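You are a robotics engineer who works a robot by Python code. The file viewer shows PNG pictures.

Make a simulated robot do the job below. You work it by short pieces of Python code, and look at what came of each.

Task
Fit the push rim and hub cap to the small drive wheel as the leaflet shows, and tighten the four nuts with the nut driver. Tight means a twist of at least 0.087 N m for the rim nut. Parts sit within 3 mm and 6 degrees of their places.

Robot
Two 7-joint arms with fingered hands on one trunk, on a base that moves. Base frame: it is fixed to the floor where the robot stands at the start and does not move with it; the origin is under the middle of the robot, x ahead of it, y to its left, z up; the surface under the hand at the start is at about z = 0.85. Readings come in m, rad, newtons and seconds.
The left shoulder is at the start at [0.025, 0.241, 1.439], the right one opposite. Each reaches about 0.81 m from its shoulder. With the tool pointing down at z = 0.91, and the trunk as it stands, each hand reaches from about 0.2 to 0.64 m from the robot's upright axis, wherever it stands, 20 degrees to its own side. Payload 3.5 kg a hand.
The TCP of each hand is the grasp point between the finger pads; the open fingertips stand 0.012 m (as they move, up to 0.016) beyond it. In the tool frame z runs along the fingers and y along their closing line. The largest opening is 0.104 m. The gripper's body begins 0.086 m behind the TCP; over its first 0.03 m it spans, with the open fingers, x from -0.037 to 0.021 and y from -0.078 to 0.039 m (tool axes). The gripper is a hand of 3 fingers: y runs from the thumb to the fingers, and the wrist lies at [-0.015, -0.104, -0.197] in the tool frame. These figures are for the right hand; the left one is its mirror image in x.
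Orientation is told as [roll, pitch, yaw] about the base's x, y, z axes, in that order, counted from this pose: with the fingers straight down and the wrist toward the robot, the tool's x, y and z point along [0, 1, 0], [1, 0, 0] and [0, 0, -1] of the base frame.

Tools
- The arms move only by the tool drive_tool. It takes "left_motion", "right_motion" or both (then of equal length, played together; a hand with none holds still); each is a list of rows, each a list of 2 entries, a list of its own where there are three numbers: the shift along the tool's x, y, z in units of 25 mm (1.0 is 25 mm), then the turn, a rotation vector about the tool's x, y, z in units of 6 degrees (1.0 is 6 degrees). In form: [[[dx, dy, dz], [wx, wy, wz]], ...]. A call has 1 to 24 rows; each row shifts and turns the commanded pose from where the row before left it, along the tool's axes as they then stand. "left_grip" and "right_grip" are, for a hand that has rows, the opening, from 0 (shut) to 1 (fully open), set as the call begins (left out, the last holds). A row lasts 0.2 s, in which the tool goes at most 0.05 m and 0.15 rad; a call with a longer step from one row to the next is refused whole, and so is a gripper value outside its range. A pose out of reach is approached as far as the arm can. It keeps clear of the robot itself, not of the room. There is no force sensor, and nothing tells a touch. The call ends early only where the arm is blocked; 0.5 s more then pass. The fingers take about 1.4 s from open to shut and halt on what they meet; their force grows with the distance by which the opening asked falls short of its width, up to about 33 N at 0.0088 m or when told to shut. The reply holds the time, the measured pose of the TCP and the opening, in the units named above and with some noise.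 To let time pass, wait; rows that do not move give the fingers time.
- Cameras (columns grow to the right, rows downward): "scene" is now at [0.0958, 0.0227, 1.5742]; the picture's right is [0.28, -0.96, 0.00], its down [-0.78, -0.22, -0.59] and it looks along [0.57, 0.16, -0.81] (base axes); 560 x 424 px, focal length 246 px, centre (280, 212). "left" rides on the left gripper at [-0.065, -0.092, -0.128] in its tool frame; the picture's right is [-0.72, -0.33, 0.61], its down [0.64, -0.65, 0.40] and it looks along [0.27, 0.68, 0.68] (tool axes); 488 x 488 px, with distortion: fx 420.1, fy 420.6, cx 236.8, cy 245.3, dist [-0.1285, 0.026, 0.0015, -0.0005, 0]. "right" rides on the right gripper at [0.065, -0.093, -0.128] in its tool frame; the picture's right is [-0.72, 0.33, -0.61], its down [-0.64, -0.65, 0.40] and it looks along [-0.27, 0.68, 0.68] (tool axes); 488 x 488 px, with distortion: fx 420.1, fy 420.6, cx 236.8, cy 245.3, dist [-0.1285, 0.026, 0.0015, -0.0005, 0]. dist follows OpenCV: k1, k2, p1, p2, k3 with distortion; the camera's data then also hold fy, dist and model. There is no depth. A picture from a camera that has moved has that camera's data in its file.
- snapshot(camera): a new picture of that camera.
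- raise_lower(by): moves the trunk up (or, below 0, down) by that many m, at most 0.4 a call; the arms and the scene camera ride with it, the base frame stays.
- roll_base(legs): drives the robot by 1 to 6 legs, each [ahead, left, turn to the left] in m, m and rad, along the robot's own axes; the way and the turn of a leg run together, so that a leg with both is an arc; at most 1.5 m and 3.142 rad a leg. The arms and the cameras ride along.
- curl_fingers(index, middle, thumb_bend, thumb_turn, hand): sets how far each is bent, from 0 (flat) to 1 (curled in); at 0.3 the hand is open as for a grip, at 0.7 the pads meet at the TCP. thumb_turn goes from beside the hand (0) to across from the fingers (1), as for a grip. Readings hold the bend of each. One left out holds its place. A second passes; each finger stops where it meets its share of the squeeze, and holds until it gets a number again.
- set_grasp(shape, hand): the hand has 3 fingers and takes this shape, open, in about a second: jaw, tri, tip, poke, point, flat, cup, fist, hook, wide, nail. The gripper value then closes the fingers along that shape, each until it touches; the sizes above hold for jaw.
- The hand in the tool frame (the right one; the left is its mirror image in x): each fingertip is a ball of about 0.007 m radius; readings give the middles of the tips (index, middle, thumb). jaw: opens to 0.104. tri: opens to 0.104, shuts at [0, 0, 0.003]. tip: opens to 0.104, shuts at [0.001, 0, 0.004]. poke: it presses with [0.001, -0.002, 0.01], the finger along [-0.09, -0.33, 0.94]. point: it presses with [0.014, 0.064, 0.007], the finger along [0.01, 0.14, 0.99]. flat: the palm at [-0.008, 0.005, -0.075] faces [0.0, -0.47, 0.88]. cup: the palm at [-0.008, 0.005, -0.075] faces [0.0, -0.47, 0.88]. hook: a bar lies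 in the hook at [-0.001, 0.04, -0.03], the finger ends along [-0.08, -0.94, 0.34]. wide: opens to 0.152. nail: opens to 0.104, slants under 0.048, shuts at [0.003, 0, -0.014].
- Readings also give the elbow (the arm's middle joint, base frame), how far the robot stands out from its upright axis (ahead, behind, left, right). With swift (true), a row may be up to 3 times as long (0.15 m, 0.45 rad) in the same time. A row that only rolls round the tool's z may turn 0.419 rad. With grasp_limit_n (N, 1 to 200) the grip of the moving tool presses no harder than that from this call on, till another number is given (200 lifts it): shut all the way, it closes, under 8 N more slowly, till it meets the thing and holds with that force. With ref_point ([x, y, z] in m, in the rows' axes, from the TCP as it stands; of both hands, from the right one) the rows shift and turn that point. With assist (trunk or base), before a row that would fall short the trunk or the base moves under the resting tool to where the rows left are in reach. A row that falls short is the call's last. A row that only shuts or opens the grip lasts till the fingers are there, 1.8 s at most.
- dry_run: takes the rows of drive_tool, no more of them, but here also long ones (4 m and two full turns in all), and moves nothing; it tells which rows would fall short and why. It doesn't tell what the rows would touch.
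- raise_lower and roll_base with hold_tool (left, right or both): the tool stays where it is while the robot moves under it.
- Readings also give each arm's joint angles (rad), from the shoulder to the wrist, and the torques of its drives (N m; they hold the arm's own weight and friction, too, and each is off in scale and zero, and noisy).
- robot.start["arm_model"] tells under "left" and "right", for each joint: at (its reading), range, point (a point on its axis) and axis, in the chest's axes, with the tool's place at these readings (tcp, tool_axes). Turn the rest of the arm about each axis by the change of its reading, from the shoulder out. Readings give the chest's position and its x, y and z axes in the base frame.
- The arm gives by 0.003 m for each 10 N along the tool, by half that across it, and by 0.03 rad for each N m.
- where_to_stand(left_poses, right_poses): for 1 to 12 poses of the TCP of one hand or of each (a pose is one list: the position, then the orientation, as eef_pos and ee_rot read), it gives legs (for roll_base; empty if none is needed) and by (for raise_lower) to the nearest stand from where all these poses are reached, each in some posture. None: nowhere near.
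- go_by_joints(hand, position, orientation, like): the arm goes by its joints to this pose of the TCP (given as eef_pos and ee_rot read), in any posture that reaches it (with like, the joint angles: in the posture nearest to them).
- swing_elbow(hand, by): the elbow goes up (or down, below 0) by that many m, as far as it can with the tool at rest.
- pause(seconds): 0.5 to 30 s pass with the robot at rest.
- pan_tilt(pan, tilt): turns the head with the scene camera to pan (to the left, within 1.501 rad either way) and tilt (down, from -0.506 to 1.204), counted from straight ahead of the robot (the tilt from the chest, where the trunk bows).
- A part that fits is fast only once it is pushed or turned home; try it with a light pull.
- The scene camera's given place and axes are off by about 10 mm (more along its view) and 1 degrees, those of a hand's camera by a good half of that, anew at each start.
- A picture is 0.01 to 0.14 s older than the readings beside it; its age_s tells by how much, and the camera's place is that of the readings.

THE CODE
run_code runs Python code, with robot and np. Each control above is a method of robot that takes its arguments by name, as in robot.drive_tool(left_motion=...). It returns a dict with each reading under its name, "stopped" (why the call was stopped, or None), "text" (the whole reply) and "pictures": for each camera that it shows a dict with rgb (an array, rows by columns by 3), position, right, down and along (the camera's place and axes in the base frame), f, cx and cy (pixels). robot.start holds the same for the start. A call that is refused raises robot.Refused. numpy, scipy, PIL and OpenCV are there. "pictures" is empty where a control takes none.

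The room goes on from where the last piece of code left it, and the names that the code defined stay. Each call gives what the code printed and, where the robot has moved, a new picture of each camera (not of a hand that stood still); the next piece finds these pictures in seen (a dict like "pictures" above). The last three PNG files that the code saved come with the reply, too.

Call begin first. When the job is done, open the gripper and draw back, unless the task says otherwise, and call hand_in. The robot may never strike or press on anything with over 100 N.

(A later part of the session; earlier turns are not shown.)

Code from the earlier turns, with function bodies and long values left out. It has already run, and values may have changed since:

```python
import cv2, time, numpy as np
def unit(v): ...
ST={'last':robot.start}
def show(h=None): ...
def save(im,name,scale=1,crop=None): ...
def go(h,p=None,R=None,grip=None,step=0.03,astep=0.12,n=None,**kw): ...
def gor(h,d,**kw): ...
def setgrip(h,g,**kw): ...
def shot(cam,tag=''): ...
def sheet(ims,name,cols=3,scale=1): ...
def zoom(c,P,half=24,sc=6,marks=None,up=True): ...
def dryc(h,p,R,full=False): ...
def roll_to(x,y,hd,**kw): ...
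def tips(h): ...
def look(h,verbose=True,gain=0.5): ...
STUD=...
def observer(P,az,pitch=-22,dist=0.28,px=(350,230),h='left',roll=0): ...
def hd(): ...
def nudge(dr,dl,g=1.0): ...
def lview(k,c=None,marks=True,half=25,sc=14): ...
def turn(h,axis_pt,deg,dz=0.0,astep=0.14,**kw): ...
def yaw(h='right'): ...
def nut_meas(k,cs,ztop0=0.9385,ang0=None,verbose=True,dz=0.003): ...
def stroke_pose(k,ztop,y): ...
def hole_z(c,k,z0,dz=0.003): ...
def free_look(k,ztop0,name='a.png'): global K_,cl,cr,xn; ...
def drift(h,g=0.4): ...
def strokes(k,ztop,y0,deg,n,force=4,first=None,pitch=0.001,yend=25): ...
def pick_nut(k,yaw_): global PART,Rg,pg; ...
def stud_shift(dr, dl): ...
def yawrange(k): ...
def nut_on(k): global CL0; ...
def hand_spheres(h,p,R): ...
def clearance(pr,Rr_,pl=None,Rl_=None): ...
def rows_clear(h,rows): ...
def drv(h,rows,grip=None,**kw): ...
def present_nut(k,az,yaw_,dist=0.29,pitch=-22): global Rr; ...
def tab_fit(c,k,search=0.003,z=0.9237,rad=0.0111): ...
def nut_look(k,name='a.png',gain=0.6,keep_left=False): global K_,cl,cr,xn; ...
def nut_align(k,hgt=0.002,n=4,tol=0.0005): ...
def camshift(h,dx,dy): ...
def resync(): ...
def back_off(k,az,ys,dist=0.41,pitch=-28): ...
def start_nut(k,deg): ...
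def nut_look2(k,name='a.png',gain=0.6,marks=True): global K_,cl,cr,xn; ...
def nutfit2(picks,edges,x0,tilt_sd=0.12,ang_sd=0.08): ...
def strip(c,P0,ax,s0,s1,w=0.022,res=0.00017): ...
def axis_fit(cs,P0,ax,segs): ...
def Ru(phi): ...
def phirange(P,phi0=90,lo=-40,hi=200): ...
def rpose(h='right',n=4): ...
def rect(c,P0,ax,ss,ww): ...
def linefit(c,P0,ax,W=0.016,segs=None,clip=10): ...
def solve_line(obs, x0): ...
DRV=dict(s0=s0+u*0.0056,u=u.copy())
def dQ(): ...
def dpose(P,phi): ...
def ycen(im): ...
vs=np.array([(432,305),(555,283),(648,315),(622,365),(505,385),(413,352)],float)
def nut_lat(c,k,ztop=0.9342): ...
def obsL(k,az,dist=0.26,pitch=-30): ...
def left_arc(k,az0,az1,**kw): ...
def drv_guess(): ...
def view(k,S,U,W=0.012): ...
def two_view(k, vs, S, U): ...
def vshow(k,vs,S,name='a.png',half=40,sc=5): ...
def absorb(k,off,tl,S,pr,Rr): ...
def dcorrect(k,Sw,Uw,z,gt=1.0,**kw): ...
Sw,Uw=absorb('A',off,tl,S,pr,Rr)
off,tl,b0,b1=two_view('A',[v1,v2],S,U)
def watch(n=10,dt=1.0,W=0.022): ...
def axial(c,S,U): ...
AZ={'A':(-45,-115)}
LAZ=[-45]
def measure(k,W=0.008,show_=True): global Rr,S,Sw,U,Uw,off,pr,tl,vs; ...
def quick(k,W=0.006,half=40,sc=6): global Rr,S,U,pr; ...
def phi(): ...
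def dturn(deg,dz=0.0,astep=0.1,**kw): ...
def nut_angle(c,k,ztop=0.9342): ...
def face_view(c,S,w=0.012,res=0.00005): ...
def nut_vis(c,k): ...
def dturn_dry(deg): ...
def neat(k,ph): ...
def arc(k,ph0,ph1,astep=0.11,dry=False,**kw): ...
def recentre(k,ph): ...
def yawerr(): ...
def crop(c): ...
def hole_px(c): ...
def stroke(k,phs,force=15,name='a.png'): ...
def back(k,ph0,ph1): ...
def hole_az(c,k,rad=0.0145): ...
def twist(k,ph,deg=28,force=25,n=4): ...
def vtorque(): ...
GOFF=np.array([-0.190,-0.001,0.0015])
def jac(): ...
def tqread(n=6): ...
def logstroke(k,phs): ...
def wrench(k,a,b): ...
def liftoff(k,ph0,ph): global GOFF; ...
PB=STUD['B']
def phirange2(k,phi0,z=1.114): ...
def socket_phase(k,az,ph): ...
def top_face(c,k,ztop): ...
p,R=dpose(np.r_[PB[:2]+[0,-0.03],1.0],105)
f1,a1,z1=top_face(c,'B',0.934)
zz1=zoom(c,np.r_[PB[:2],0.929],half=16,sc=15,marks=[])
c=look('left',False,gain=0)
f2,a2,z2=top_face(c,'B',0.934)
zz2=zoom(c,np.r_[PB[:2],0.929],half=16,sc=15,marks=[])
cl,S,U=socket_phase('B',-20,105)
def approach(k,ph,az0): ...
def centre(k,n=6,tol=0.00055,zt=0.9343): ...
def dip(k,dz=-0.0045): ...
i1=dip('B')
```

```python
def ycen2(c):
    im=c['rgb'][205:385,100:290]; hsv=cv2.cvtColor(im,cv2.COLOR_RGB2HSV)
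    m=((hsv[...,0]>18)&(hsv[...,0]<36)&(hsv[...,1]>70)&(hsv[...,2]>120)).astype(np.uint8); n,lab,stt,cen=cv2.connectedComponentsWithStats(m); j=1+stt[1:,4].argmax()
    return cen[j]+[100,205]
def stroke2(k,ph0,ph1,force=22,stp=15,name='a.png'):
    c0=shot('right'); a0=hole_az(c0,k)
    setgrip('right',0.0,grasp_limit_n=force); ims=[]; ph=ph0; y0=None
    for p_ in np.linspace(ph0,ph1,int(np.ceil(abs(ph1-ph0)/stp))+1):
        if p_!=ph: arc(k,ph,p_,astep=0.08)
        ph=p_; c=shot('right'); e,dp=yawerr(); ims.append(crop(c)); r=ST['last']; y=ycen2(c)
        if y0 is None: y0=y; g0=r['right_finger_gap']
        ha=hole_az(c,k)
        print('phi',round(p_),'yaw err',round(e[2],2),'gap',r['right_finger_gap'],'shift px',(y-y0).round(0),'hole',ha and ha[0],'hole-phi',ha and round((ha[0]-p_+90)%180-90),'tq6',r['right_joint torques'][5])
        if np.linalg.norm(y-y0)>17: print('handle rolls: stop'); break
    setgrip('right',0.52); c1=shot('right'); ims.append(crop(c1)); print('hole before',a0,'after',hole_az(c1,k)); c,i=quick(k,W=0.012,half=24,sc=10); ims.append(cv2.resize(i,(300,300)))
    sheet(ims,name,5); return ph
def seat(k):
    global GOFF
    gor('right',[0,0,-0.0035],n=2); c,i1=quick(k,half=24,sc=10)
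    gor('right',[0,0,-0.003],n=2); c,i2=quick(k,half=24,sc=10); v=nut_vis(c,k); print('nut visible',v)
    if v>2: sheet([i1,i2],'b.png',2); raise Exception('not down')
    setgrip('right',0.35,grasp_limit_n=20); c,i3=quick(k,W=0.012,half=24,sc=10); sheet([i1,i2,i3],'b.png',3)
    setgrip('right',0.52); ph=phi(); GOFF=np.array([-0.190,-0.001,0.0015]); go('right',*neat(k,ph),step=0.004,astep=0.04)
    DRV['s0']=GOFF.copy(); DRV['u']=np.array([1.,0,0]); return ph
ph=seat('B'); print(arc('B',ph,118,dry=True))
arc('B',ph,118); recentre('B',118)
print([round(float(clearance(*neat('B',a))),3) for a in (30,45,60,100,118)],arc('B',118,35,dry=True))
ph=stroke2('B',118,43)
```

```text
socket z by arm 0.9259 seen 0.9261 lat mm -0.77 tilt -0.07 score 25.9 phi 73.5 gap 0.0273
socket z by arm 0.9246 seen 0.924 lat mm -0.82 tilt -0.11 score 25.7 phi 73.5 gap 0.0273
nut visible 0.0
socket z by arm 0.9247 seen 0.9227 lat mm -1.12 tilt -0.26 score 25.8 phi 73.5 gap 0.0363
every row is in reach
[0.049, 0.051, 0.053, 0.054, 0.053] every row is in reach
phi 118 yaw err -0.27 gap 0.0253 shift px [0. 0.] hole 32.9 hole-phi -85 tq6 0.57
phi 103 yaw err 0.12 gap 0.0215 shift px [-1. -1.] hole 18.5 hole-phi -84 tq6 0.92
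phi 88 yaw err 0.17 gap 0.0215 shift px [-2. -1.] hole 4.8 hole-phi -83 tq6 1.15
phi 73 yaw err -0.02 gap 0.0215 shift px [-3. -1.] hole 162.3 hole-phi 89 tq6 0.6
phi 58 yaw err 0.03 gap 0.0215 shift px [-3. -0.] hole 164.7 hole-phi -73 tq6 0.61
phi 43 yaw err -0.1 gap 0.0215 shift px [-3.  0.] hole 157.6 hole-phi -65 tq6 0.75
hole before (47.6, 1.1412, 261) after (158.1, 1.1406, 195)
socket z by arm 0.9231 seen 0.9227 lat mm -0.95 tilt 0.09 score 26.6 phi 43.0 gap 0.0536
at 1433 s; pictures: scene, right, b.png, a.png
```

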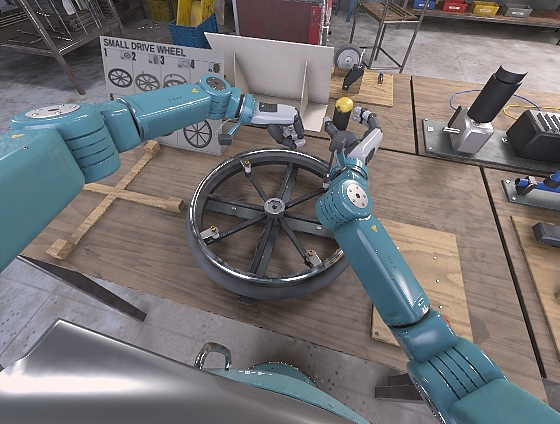

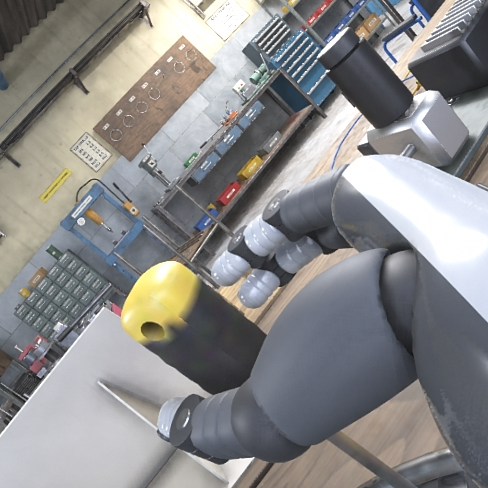

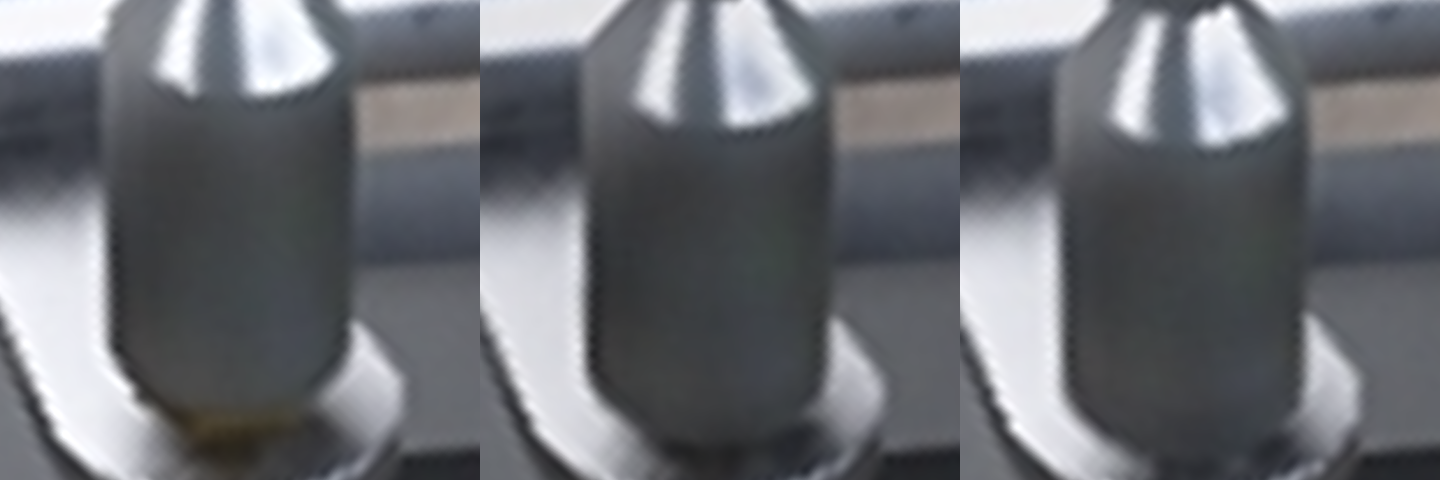

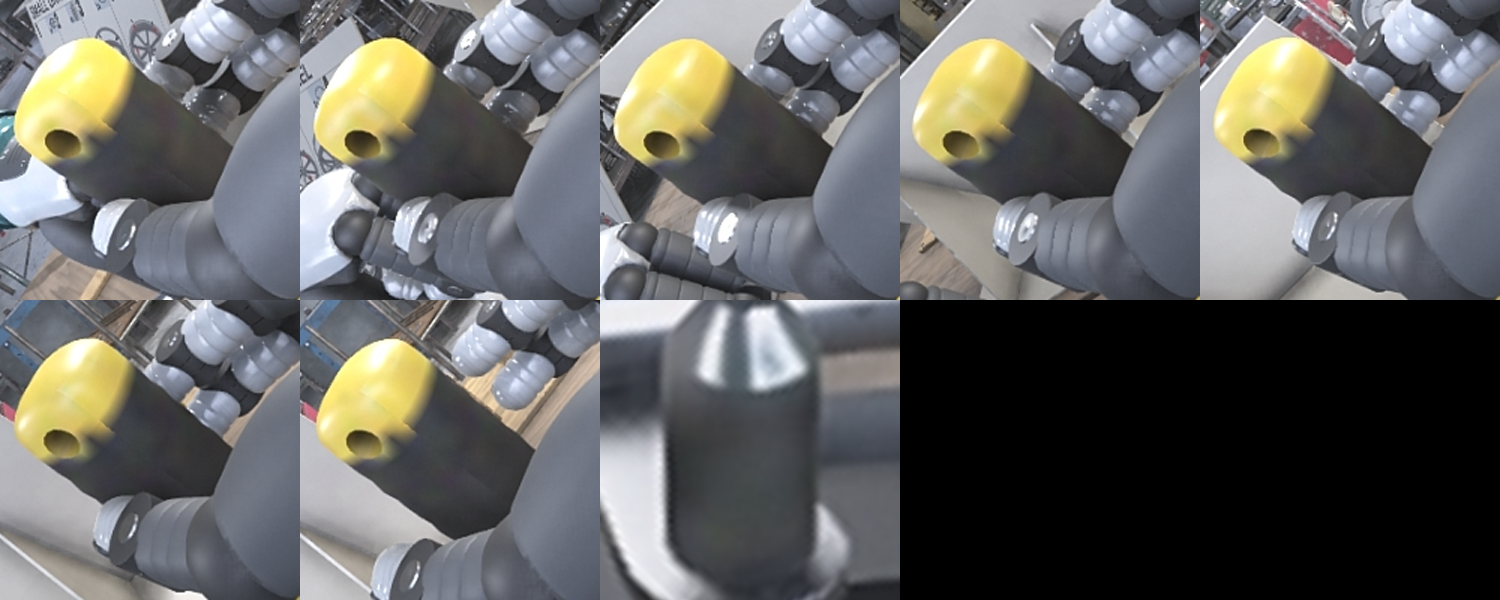

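```python
def rel_az(c):
    # azimuth of the hang hole about the handle, in the hand's frame, from the picture alone
    im=c['rgb'][205:385,100:290]; hsv=cv2.cvtColor(im,cv2.COLOR_RGB2HSV)
    m=((hsv[...,0]>18)&(hsv[...,0]<36)&(hsv[...,1]>70)).astype(np.uint8); n,lab,stt,cen=cv2.connectedComponentsWithStats(m); j=1+stt[1:,4].argmax(); mk=lab==j
    v=hsv[...,2].astype(float); med=np.median(v[mk]); pts=np.argwhere(mk&(v>0.72*med))[:,::-1]; hull=np.zeros_like(m); cv2.fillConvexPoly(hull,cv2.convexHull(pts.astype(np.int32)),1)
    d=((v<0.6*med)&(hull>0)&(hsv[...,1]>100)).astype(np.uint8); d=cv2.morphologyEx(d,cv2.MORPH_OPEN,np.ones((5,5),np.uint8)); n,lab,stt,cen=cv2.connectedComponentsWithStats(d)
    if n<2: return None
    j=1+stt[1:,4].argmax(); e=unit(np.array([0.66,-0.75])); w=pts@e; lo,hi=np.percentile(w,[0.3,99.7])
    return round(float(np.degrees(np.arcsin(np.clip((cen[j]@e-(lo+hi)/2)/((hi-lo)/2*0.95),-1,1)))))
def stroke2(k,ph0,ph1,force=22,stp=15,name='a.png'):
    c0=shot('right'); ims=[crop(c0)]; print('open: hole',rel_az(c0))
    setgrip('right',0.0,grasp_limit_n=force); ph=ph0; y0=None
    for p_ in np.linspace(ph0,ph1,int(np.ceil(abs(ph1-ph0)/stp))+1):
        if p_!=ph: arc(k,ph,p_,astep=0.08)
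        ph=p_; c=shot('right'); e,dp=yawerr(); ims.append(crop(c)); r=ST['last']; y=ycen2(c)
        if y0 is None: y0=y
        print('phi',round(p_),'yaw err',round(e[2],2),'gap',r['right_finger_gap'],'shift px',(y-y0).round(0),'hole',rel_az(c),'tq6',r['right_joint torques'][5])
        if np.linalg.norm(y-y0)>17: print('handle rolls: stop'); break
    setgrip('right',0.52); c1=shot('right'); ims.append(crop(c1)); print('open: hole',rel_az(c1)); c,i=quick(k,W=0.012,half=24,sc=10); ims.append(cv2.resize(i,(300,300)))
    sheet(ims,name,5); return ph
arc('B',ph,118); recentre('B',118)
ph=stroke2('B',118,43)
```

```text
open: hole 71
phi 118 yaw err 0.02 gap 0.0289 shift px [0. 0.] hole 73 tq6 0.42
phi 103 yaw err 0.01 gap 0.0268 shift px [0. 0.] hole 75 tq6 0.46
phi 88 yaw err -0.06 gap 0.0268 shift px [ 1. -1.] hole None tq6 0.74
phi 73 yaw err 0.1 gap 0.0266 shift px [-1. -1.] hole None tq6 0.68
phi 58 yaw err -0.09 gap 0.0265 shift px [-2. -0.] hole None tq6 0.83
phi 43 yaw err -0.04 gap 0.0265 shift px [-1.  0.] hole None tq6 0.53
open: hole None
socket z by arm 0.9241 seen 0.9223 lat mm -0.89 tilt 0.33 score 25.4 phi 42.7 gap 0.0523
at 1446 s; pictures: scene, a.png
```

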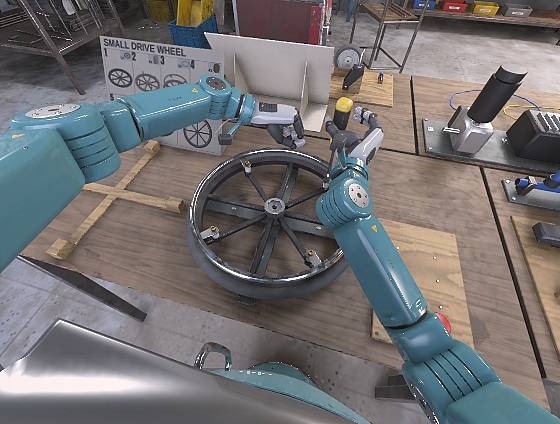

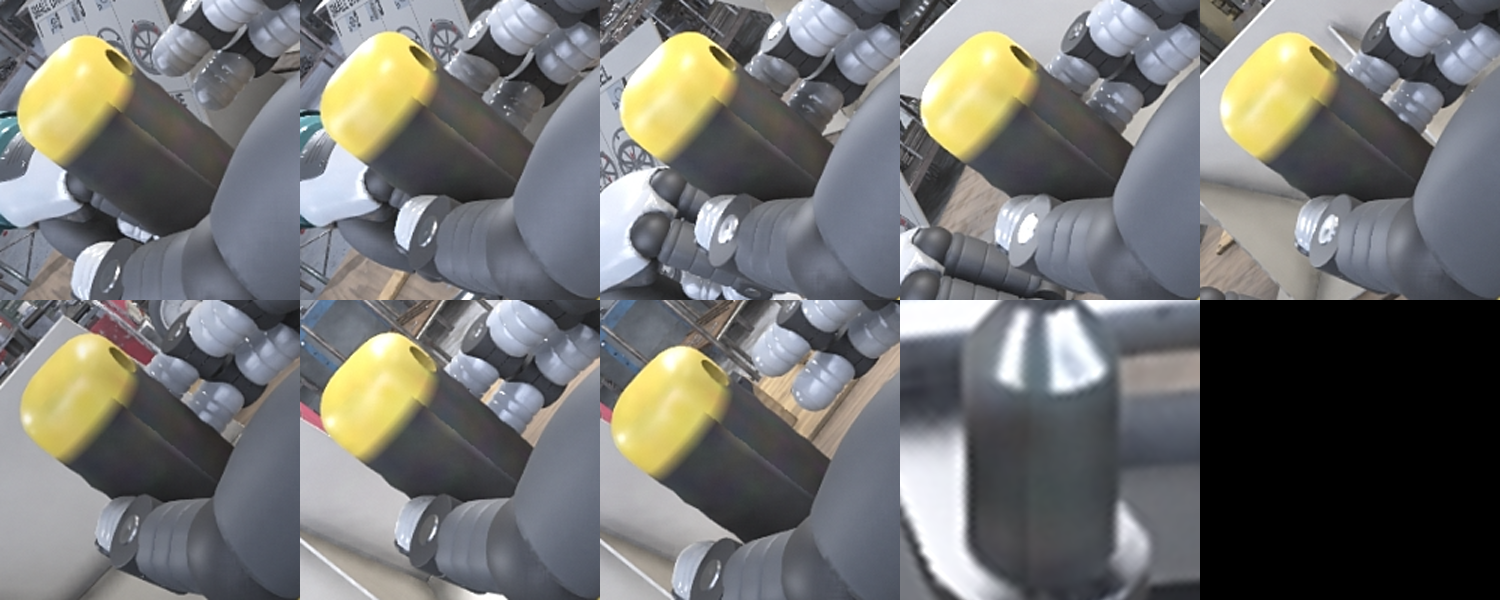

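```python
arc('B',ph,118); recentre('B',118)
ph=stroke2('B',118,43,force=25)
```

```text
open: hole -16
phi 118 yaw err -0.04 gap 0.0264 shift px [0. 0.] hole -15 tq6 0.45
phi 103 yaw err 0.12 gap 0.026 shift px [ 0. -1.] hole -13 tq6 0.59
phi 88 yaw err 0.34 gap 0.026 shift px [-0. -1.] hole -7 tq6 0.75
phi 73 yaw err -0.13 gap 0.0259 shift px [-1. -1.] hole -5 tq6 0.69
phi 58 yaw err 0.03 gap 0.0259 shift px [-1. -1.] hole -5 tq6 0.63
phi 43 yaw err -0.1 gap 0.0259 shift px [-2.  0.] hole -3 tq6 0.55
open: hole 0
socket z by arm 0.923 seen 0.9225 lat mm -0.75 tilt 0.44 score 27.0 phi 42.8 gap 0.0521
at 1459 s; pictures: scene, right, a.png
```

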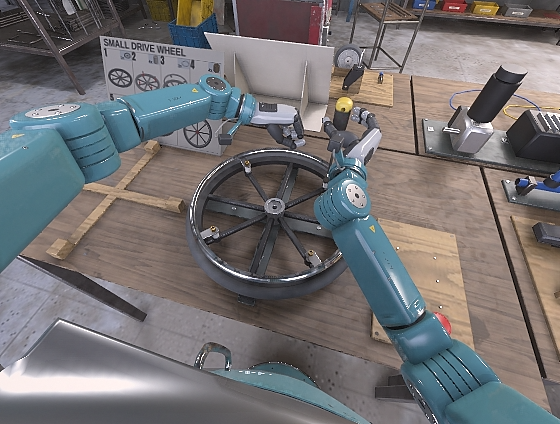

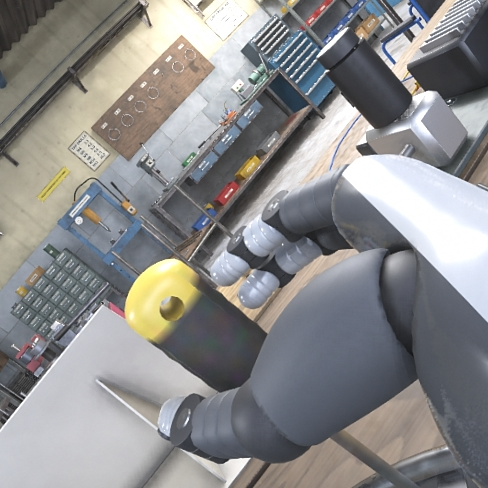

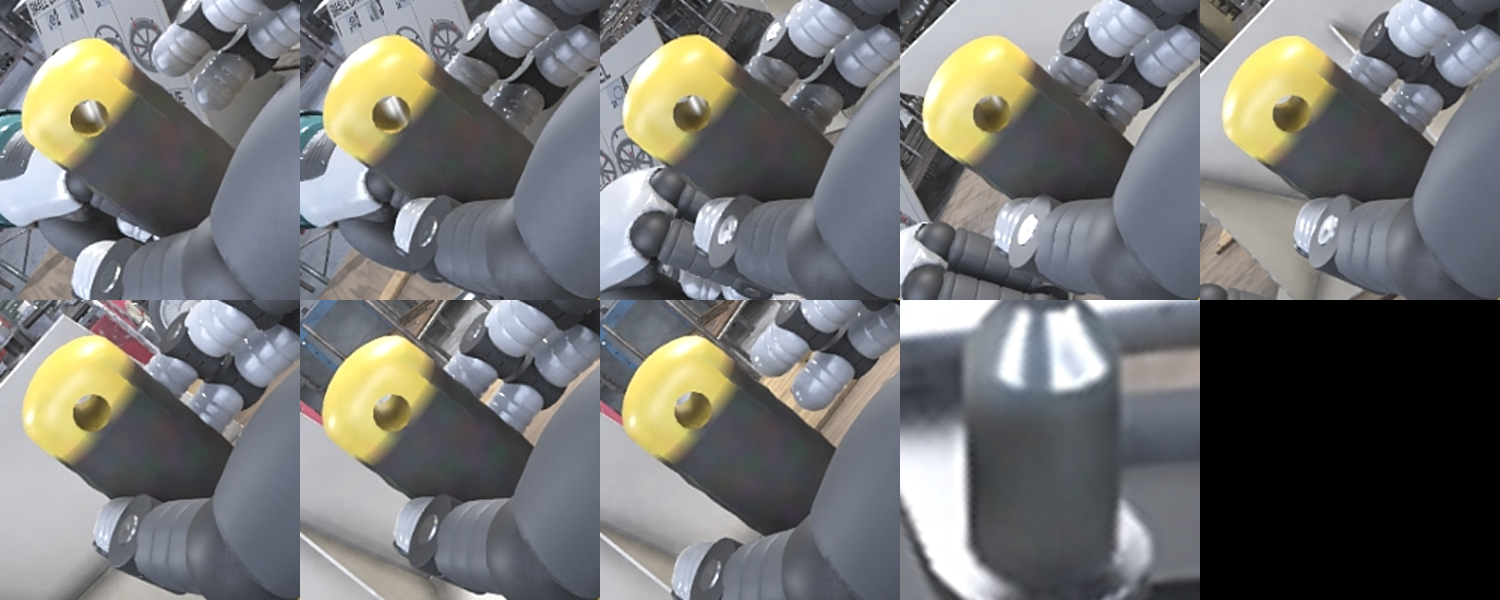

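```python
arc('B',ph,118); recentre('B',118)
ph=stroke2('B',118,43,force=27)
```

```text
open: hole None
phi 118 yaw err 0.13 gap 0.0231 shift px [0. 0.] hole None tq6 0.39
phi 103 yaw err 0.29 gap 0.0198 shift px [ 0. -1.] hole None tq6 0.7
phi 88 yaw err 0.05 gap 0.0197 shift px [-0. -2.] hole None tq6 1.14
phi 73 yaw err 0.1 gap 0.0197 shift px [ 2. -2.] hole None tq6 1.04
phi 58 yaw err 0.37 gap 0.0198 shift px [ 1. -2.] hole None tq6 0.68
phi 43 yaw err 0.42 gap 0.0196 shift px [-2. -3.] hole None tq6 0.36
open: hole -75
socket z by arm 0.923 seen 0.9223 lat mm -0.76 tilt 0.2 score 26.1 phi 43.1 gap 0.0532
at 1472 s; pictures: scene, a.png
```

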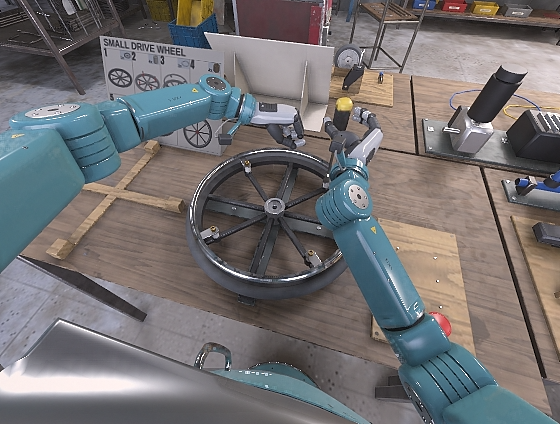

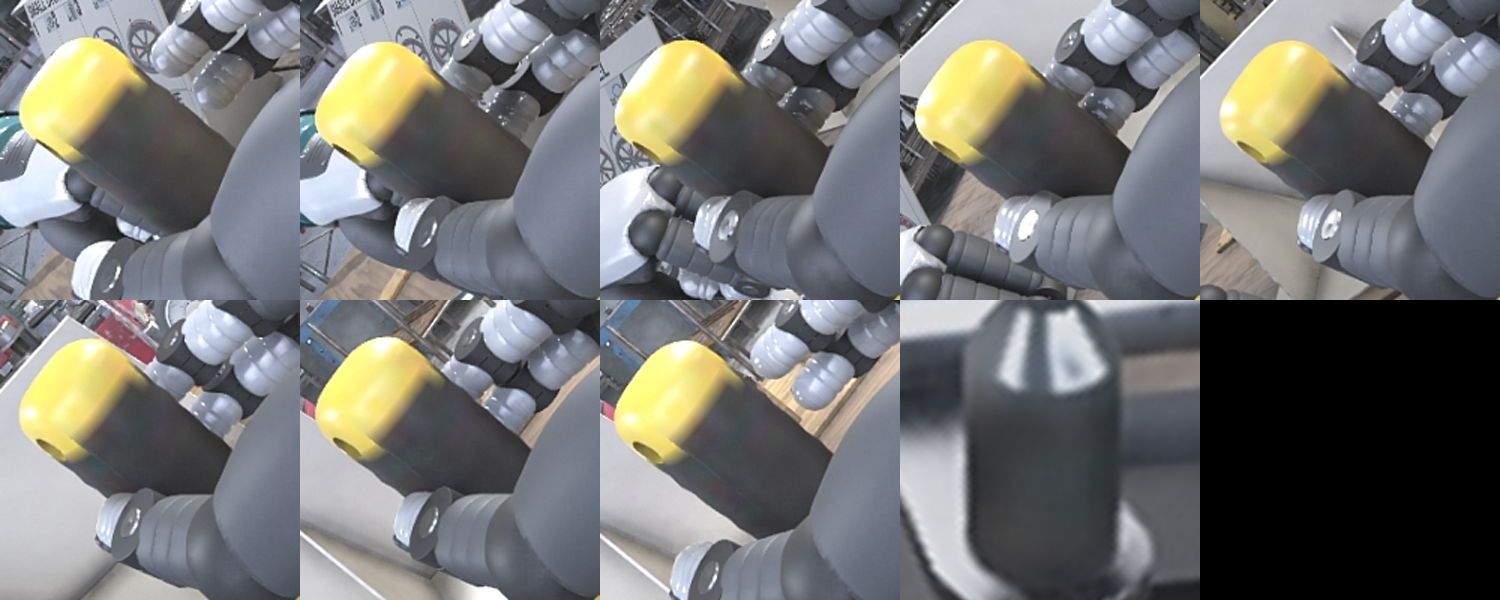

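```python
arc('B',ph,88); recentre('B',88)
ph=stroke2('B',88,48,force=28,stp=8)
```

```text
open: hole 74
phi 88 yaw err 0.11 gap 0.0241 shift px [0. 0.] hole None tq6 0.6
phi 80 yaw err 0.03 gap 0.0199 shift px [ 1. -3.] hole None tq6 0.53
phi 72 yaw err 0.64 gap 0.0198 shift px [ 0. -3.] hole None tq6 0.25
phi 64 yaw err 0.27 gap 0.0198 shift px [ 0. -3.] hole None tq6 0.09
phi 56 yaw err 0.54 gap 0.0197 shift px [ 2. -3.] hole None tq6 0.24
phi 48 yaw err 0.52 gap 0.0196 shift px [ 1. -2.] hole None tq6 -0.04
open: hole None
socket z by arm 0.9236 seen 0.9222 lat mm -0.84 tilt 0.04 score 27.0 phi 48.1 gap 0.0535
at 1482 s; pictures: scene, right, a.png
```

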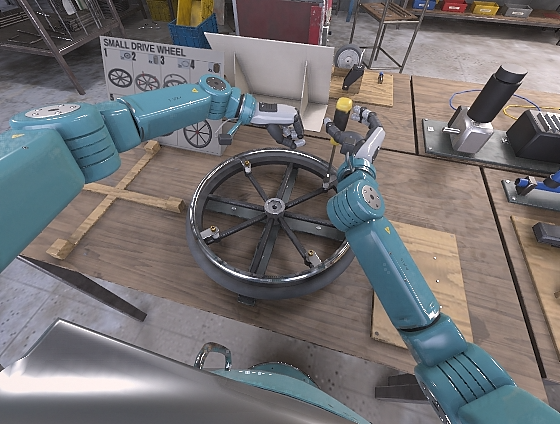

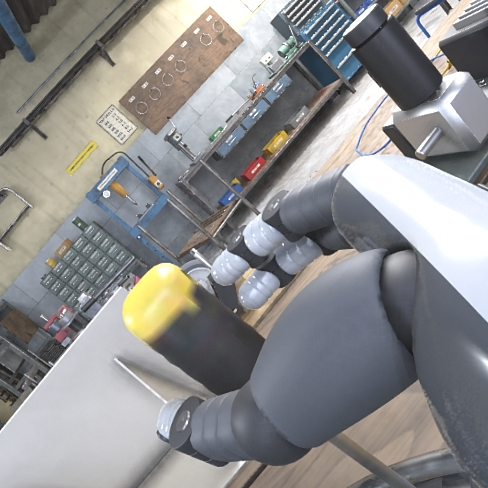

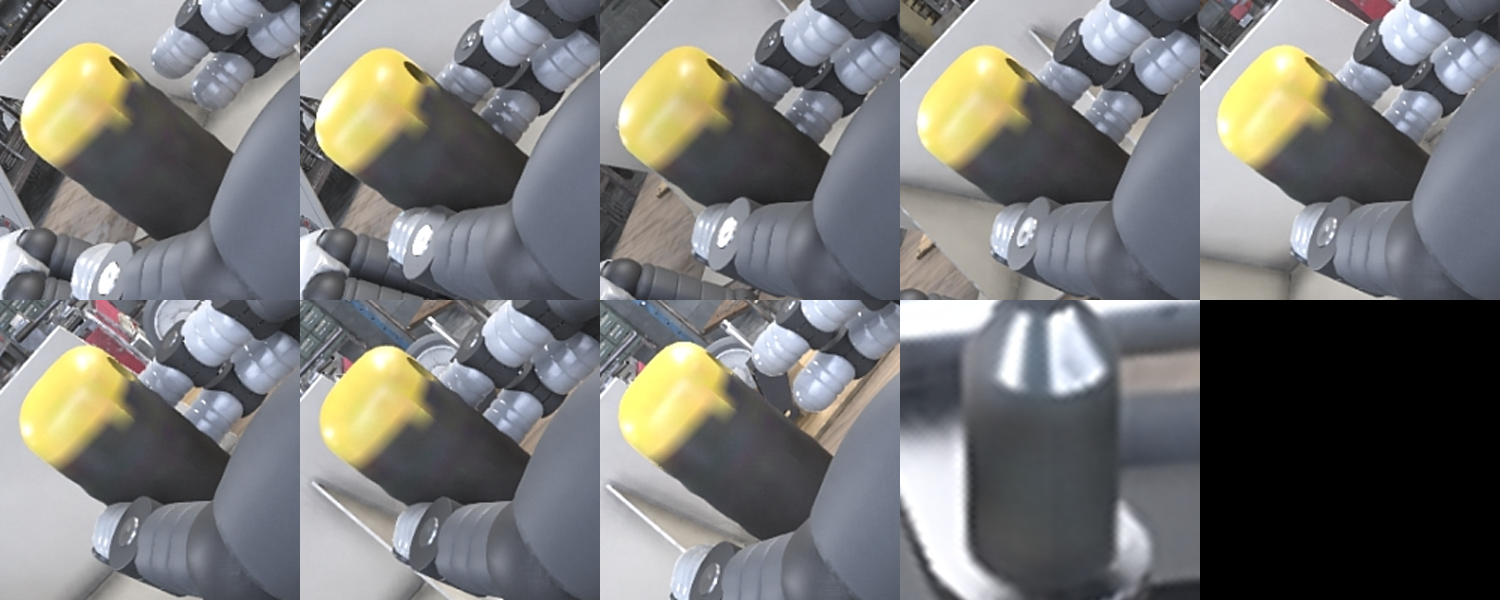

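```python
aB=liftoff('B',ph,85)
```

```text
[[0.0089, 0.0181, 0.0041], [-0.0092, 0.0184, 0.0042], [0.0, -0.0234, 0.002]]
[[0.0074, 0.0182, 0.004], [-0.0092, 0.0184, 0.0042], [0.0007, -0.0233, 0.0039]]
socket z by arm 0.9277 seen 0.9291 lat mm -0.85 tilt 0.29 score 25.4 phi 85.1 gap 0.0266
socket z by arm 0.9427 seen 0.946 lat mm 7.18 tilt -2.4 score 24.7 phi 85.0 gap 0.0266
nut B angle 3.6 top 0.9336 HEXOFF if no roll -21.4
at 1489 s; pictures: scene, right, a.png
```

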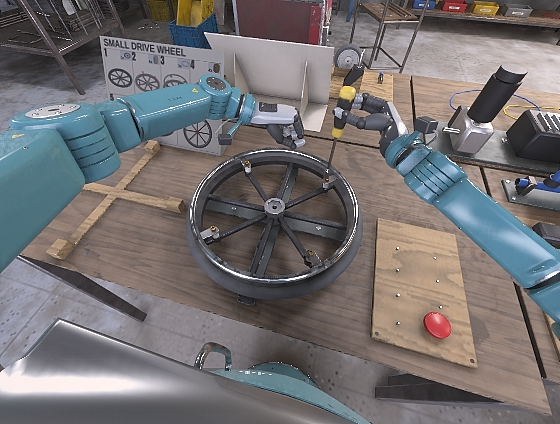

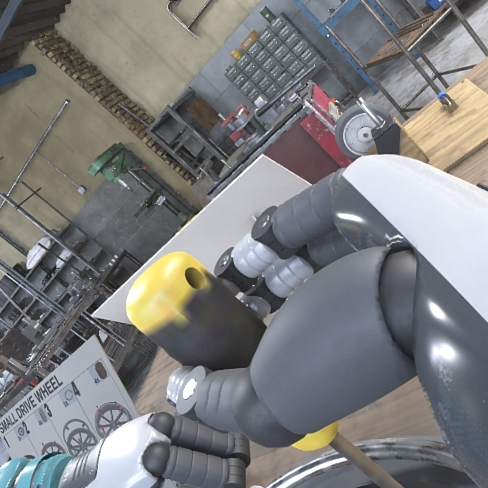

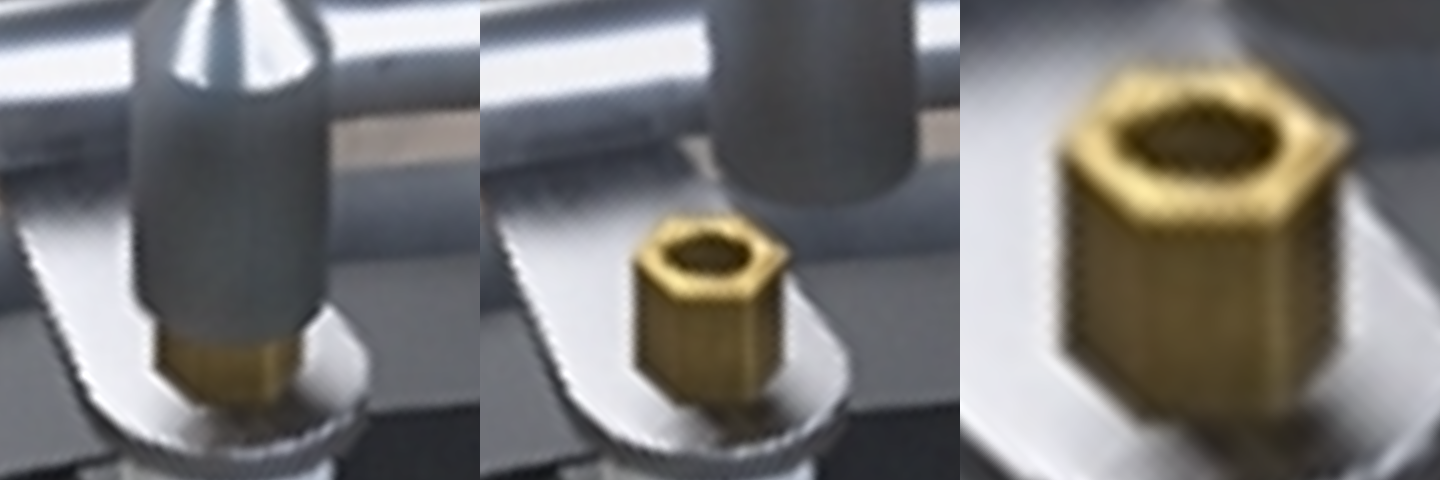

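```python
gor('right',[0,0,0.02],step=0.01)
measure('B',W=0.022,show_=False)
p,R=dpose(np.r_[PB[:2]+[-0.03,-0.02],1.02],95); go('right',p,R,step=0.015,astep=0.06)
pl,Rl=obsL('B',-35,dist=0.31); go('left',pl+[0,0,0.02],Rl)
show(); print(ST['last']['left_elbow'],ST['last']['stands out'])
r=roll_to(0.146,0.27,7.3); print(r['stopped']); show(); print(tips('right'))
```

```text
off mm [-12.73   3.05] z 0.9646 tilt [ 3.66 -0.99] ax [2.6 1.8] scores [np.float64(24.4), np.float64(18.8)] nut d [np.float64(-1.0), np.float64(-0.75)] s0 [-0.1893 -0.014  -0.0024] u [ 0.998  0.065 -0.014]
left p [0.7107 0.2147 1.0552] rpy [  0.5 -30.1 -40.1] gap 0.0 q [1.782, 0.913, -2.1, 1.841, -0.291, -0.101, 1.862] t 1495.0
right p [0.7557 0.0975 1.2108] rpy [89.2 -3.8  5. ] gap 0.0266 q [1.241, 0.627, -1.281, 1.648, 0.204, -0.077, 2.553] t 1495.0
[0.3764, 0.5089, 1.2922] [0.636, 0.24, 0.539, 0.466]
base [0.1541 0.2656 0.114 ] chest [0.1777, 0.2703, 1.2789]
None
left p [0.6811 0.4614 1.0574] rpy [  0.3 -30.1 -40.1] gap 0.0 q [1.782, 0.909, -2.1, 1.843, -0.288, -0.105, 1.864] t 1497.2
right p [0.7248 0.3455 1.2111] rpy [89.2 -3.8  4.9] gap 0.0266 q [1.239, 0.627, -1.279, 1.651, 0.204, -0.079, 2.553] t 1497.2
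[[ 0.0074  0.0182  0.004 ]
 [-0.0091  0.017   0.004 ]
 [ 0.0019 -0.0234  0.0025]]
at 1497 s; pictures: scene, right, left
```

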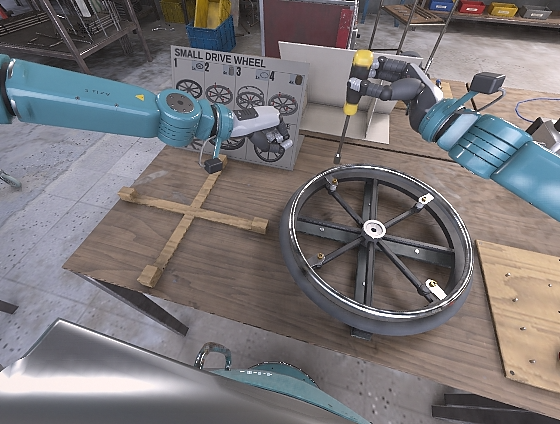

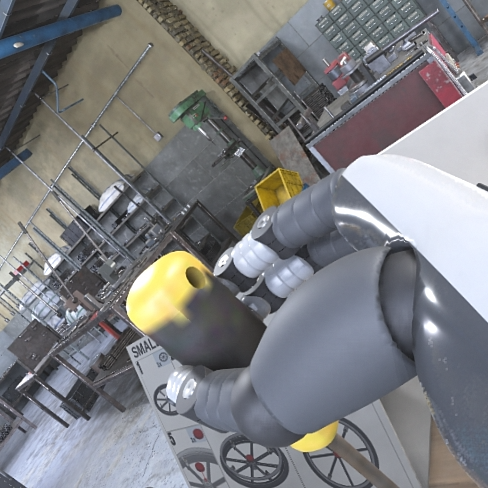

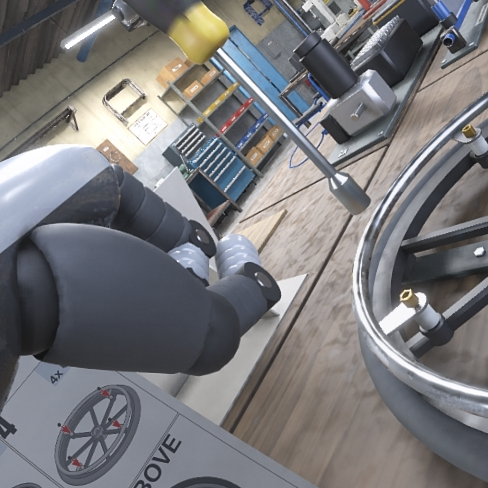

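```python
PC=STUD['C']; AZ['C']=(-3,-60)
print(phirange2('C',85))
for az in (-3,-30,-60):
    pl,Rl=obsL('C',az); print(az,pl.round(3),[round(float(clearance(*neat('C',a),pl,Rl)),3) for a in (43,60,80,118)],dryc('left',pl,Rl)[:150])
p,R=dpose(np.r_[PC[:2]+[0,-0.02],1.01],100); go('right',p,R,step=0.015,astep=0.06)
def prelook(k,azs,ph):
    global cl,S,U
    go('left',*obsL(k,azs[0])); look('left',False); fs=[]; zs=[]; prev=azs[0]
    for az in azs:
        if az!=prev: left_arc(k,prev,az)
        prev=az; c=look('left',False,gain=0); f1,a1,z1=top_face(c,k,0.9343); a,z,cc=nut_angle(c,k,0.9343); d=np.array(cc['position'])-STUD[k]
        fs.append(f1); zs.append(zoom(cc,np.r_[STUD[k][:2],0.929],half=16,sc=15,marks=[])); print('az',az,'nut->camera azimuth',round(np.degrees(np.arctan2(d[1],d[0])),1),'angle',round(a1,1),'top',round(z1,4),'nloc',c.get('nloc'))
    cl,S,U=socket_phase(k,azs[-1],ph); d=np.array(cl['position'])-S; print('phi',phi(),'socket->camera azimuth',round(np.degrees(np.arctan2(d[1],d[0])),1))
    sheet(fs+[face_view(cl,S+[0,0,0.0035])]+zs+[zoom(cl,S,half=24,sc=10)],'a.png',3)
prelook('C',(-58,-20),100)
```

```text
[(121.0, 'the arm is stretched'), (7.0, "the arm would meet the robot's body")]
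-3 [0.681 0.385 1.013] [-0.025, 0.03, 0.047, 0.05] every row is in reach
-30 [0.711 0.414 1.013] [0.039, 0.048, 0.049, 0.051] every row is in reach
-60 [0.755 0.426 1.013] [0.049, 0.05, 0.051, 0.05] every row is in reach
az -58 nut->camera azimuth 124.5 angle -20.5 top 0.9344 nloc 3
az -20 nut->camera azimuth 162.5 angle -20.2 top 0.9344 nloc 41
every row is in reach
every row is in reach
phi 99.80343768653927 socket->camera azimuth 159.6
at 1505 s; pictures: scene, right, left, a.png
```

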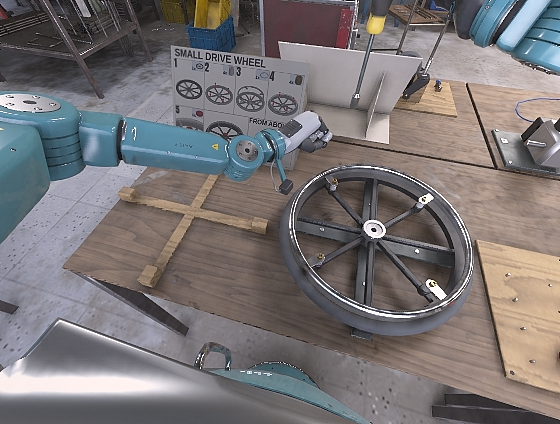

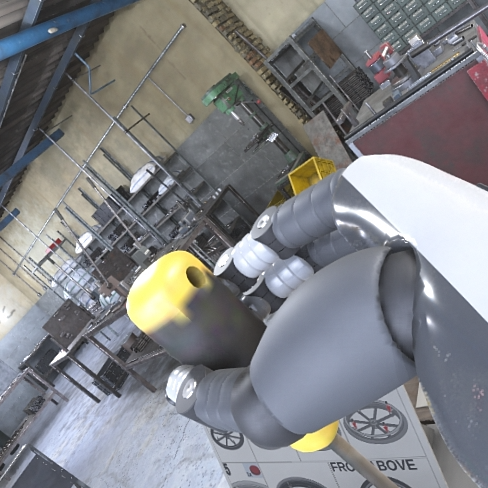

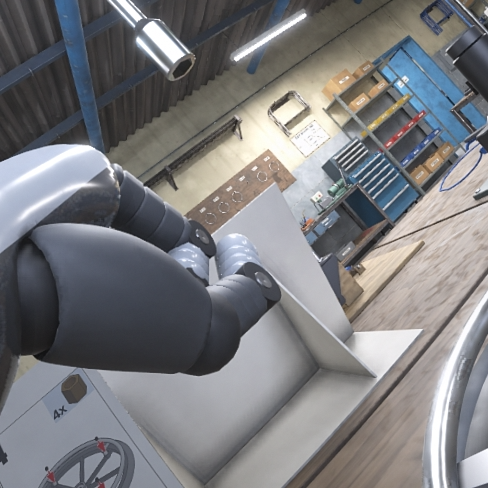

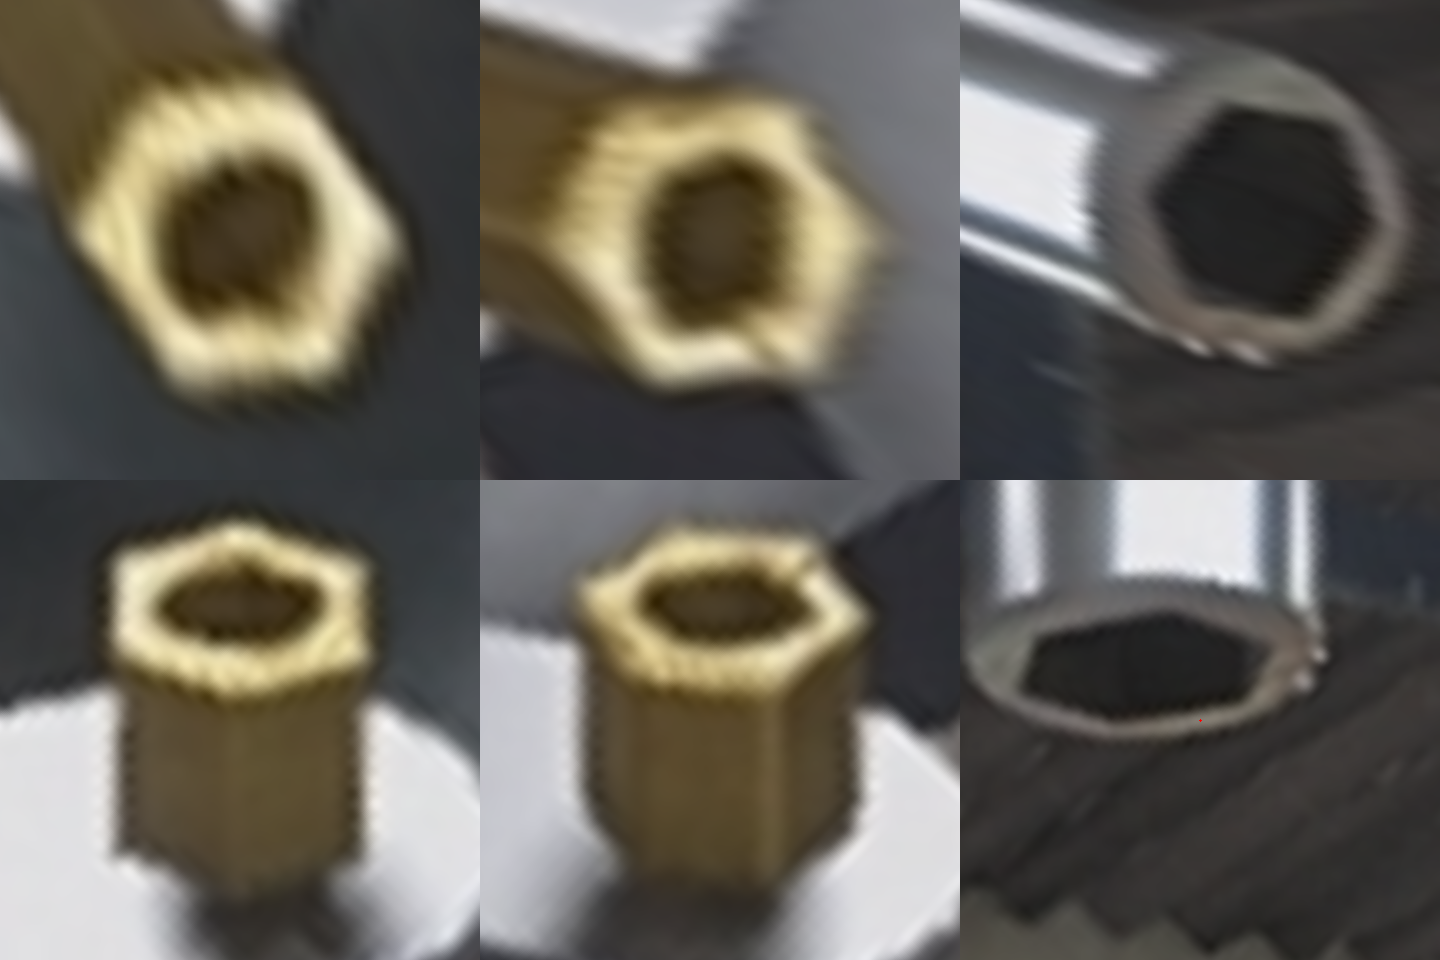

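```python
approach('C',110.0,-60)
centre('C')
```

```text
off mm [-4.87  1.1 ] z 0.947 tilt [ 0.12 -0.31] ax [1.2 0. ] scores [np.float64(20.1), np.float64(24.1)] nut d [np.float64(-1.0), np.float64(-0.85)] s0 [-0.1885 -0.0165 -0.0002] u [ 0.998  0.068 -0.016]
off mm [ 0.86 -0.55] z 0.9349 tilt [0.37 0.09] ax [-1.8 -1.1] scores [np.float64(22.5), np.float64(18.0)] nut d [np.float64(-0.8), np.float64(-0.25)] s0 [-0.1901 -0.015   0.0002] u [ 0.997  0.072 -0.021]
off mm [0.94 0.5 ] z 0.9348 tilt [0.23 0.09] ax [-0.1 -1.1] scores [np.float64(18.8), np.float64(21.6)] nut d [np.float64(-0.95), np.float64(-0.75)] s0 [-0.1907 -0.0143  0.0004] u [ 0.997  0.07  -0.021]
off mm [0.66 0.32] z 0.9337 tilt [0.23 0.09] ax [1.  1.9] scores [np.float64(21.4), np.float64(18.9)] nut d [np.float64(-0.8), np.float64(-0.9)] s0 [-0.1892 -0.0149  0.0007] u [ 0.997  0.07  -0.021]
off mm [ 0.58 -0.03] z 0.9343 tilt [0.31 0.01] ax [-1.  -1.7] scores [np.float64(18.8), np.float64(21.7)] nut d [np.float64(-1.0), np.float64(-0.5)] s0 [-0.1905 -0.0157  0.0014] u [ 0.997  0.072 -0.021]
off mm [-1.86  0.26] z 0.9346 tilt [0.24 0.12] ax [0.2 0.3] scores [np.float64(22.0), np.float64(19.1)] nut d [np.float64(-0.85), np.float64(-2.45)] s0 [-0.1902 -0.0173 -0.0003] u [ 0.997  0.073 -0.02 ]
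off mm [ 0.84 -1.26] z 0.9345 tilt [0.24 0.14] ax [0.9 0.5] scores [np.float64(18.9), np.float64(21.7)] nut d [np.float64(-1.4), np.float64(-0.85)] s0 [-0.1897 -0.015  -0.0023] u [ 0.997  0.071 -0.019]
off mm [0.44 0.81] z 0.9354 tilt [ 0.21 -0.12] ax [0.8 1.6] scores [np.float64(22.7), np.float64(17.5)] nut d [np.float64(-0.8), np.float64(-0.6)] s0 [-0.1883 -0.0156  0.001 ] u [ 0.997  0.069 -0.025]
off mm [-0.09 -0.22] z 0.9343 tilt [0.15 0.02] ax [-1.4 -1.5] scores [np.float64(18.1), np.float64(21.1)] nut d [np.float64(-0.35), np.float64(-0.8)] s0 [-0.1899 -0.0151 -0.0004] u [ 0.997  0.069 -0.021]
phi 109.6
at 1537 s; pictures: scene, right, left, a.png
```

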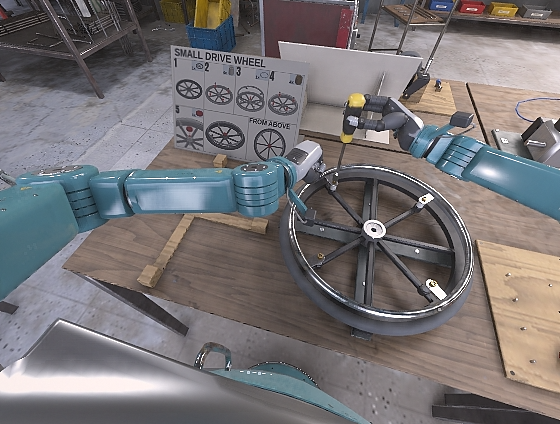

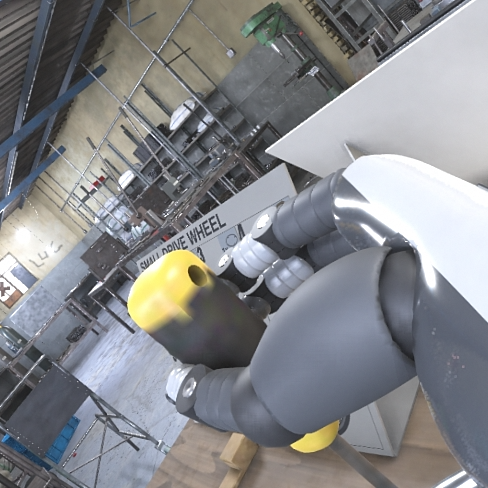

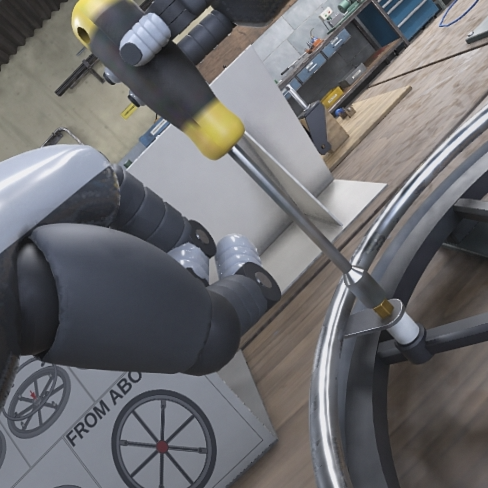

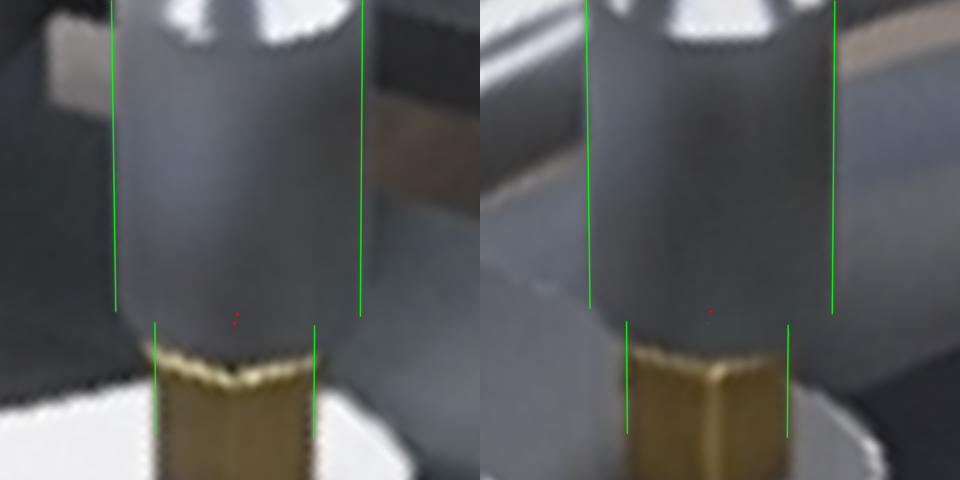

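```python
i1=dip('C'); save(i1,'a.png')
```

```text
socket z by arm 0.9278 seen 0.928 lat mm -1.1 tilt -0.26 score 21.5 phi 109.9 gap 0.0257
nut visible 3.8 [13.78, 0.31, 5.51, -0.18, 0.6, 0.75, 0.05]
at 1538 s; pictures: scene, right, a.png
```

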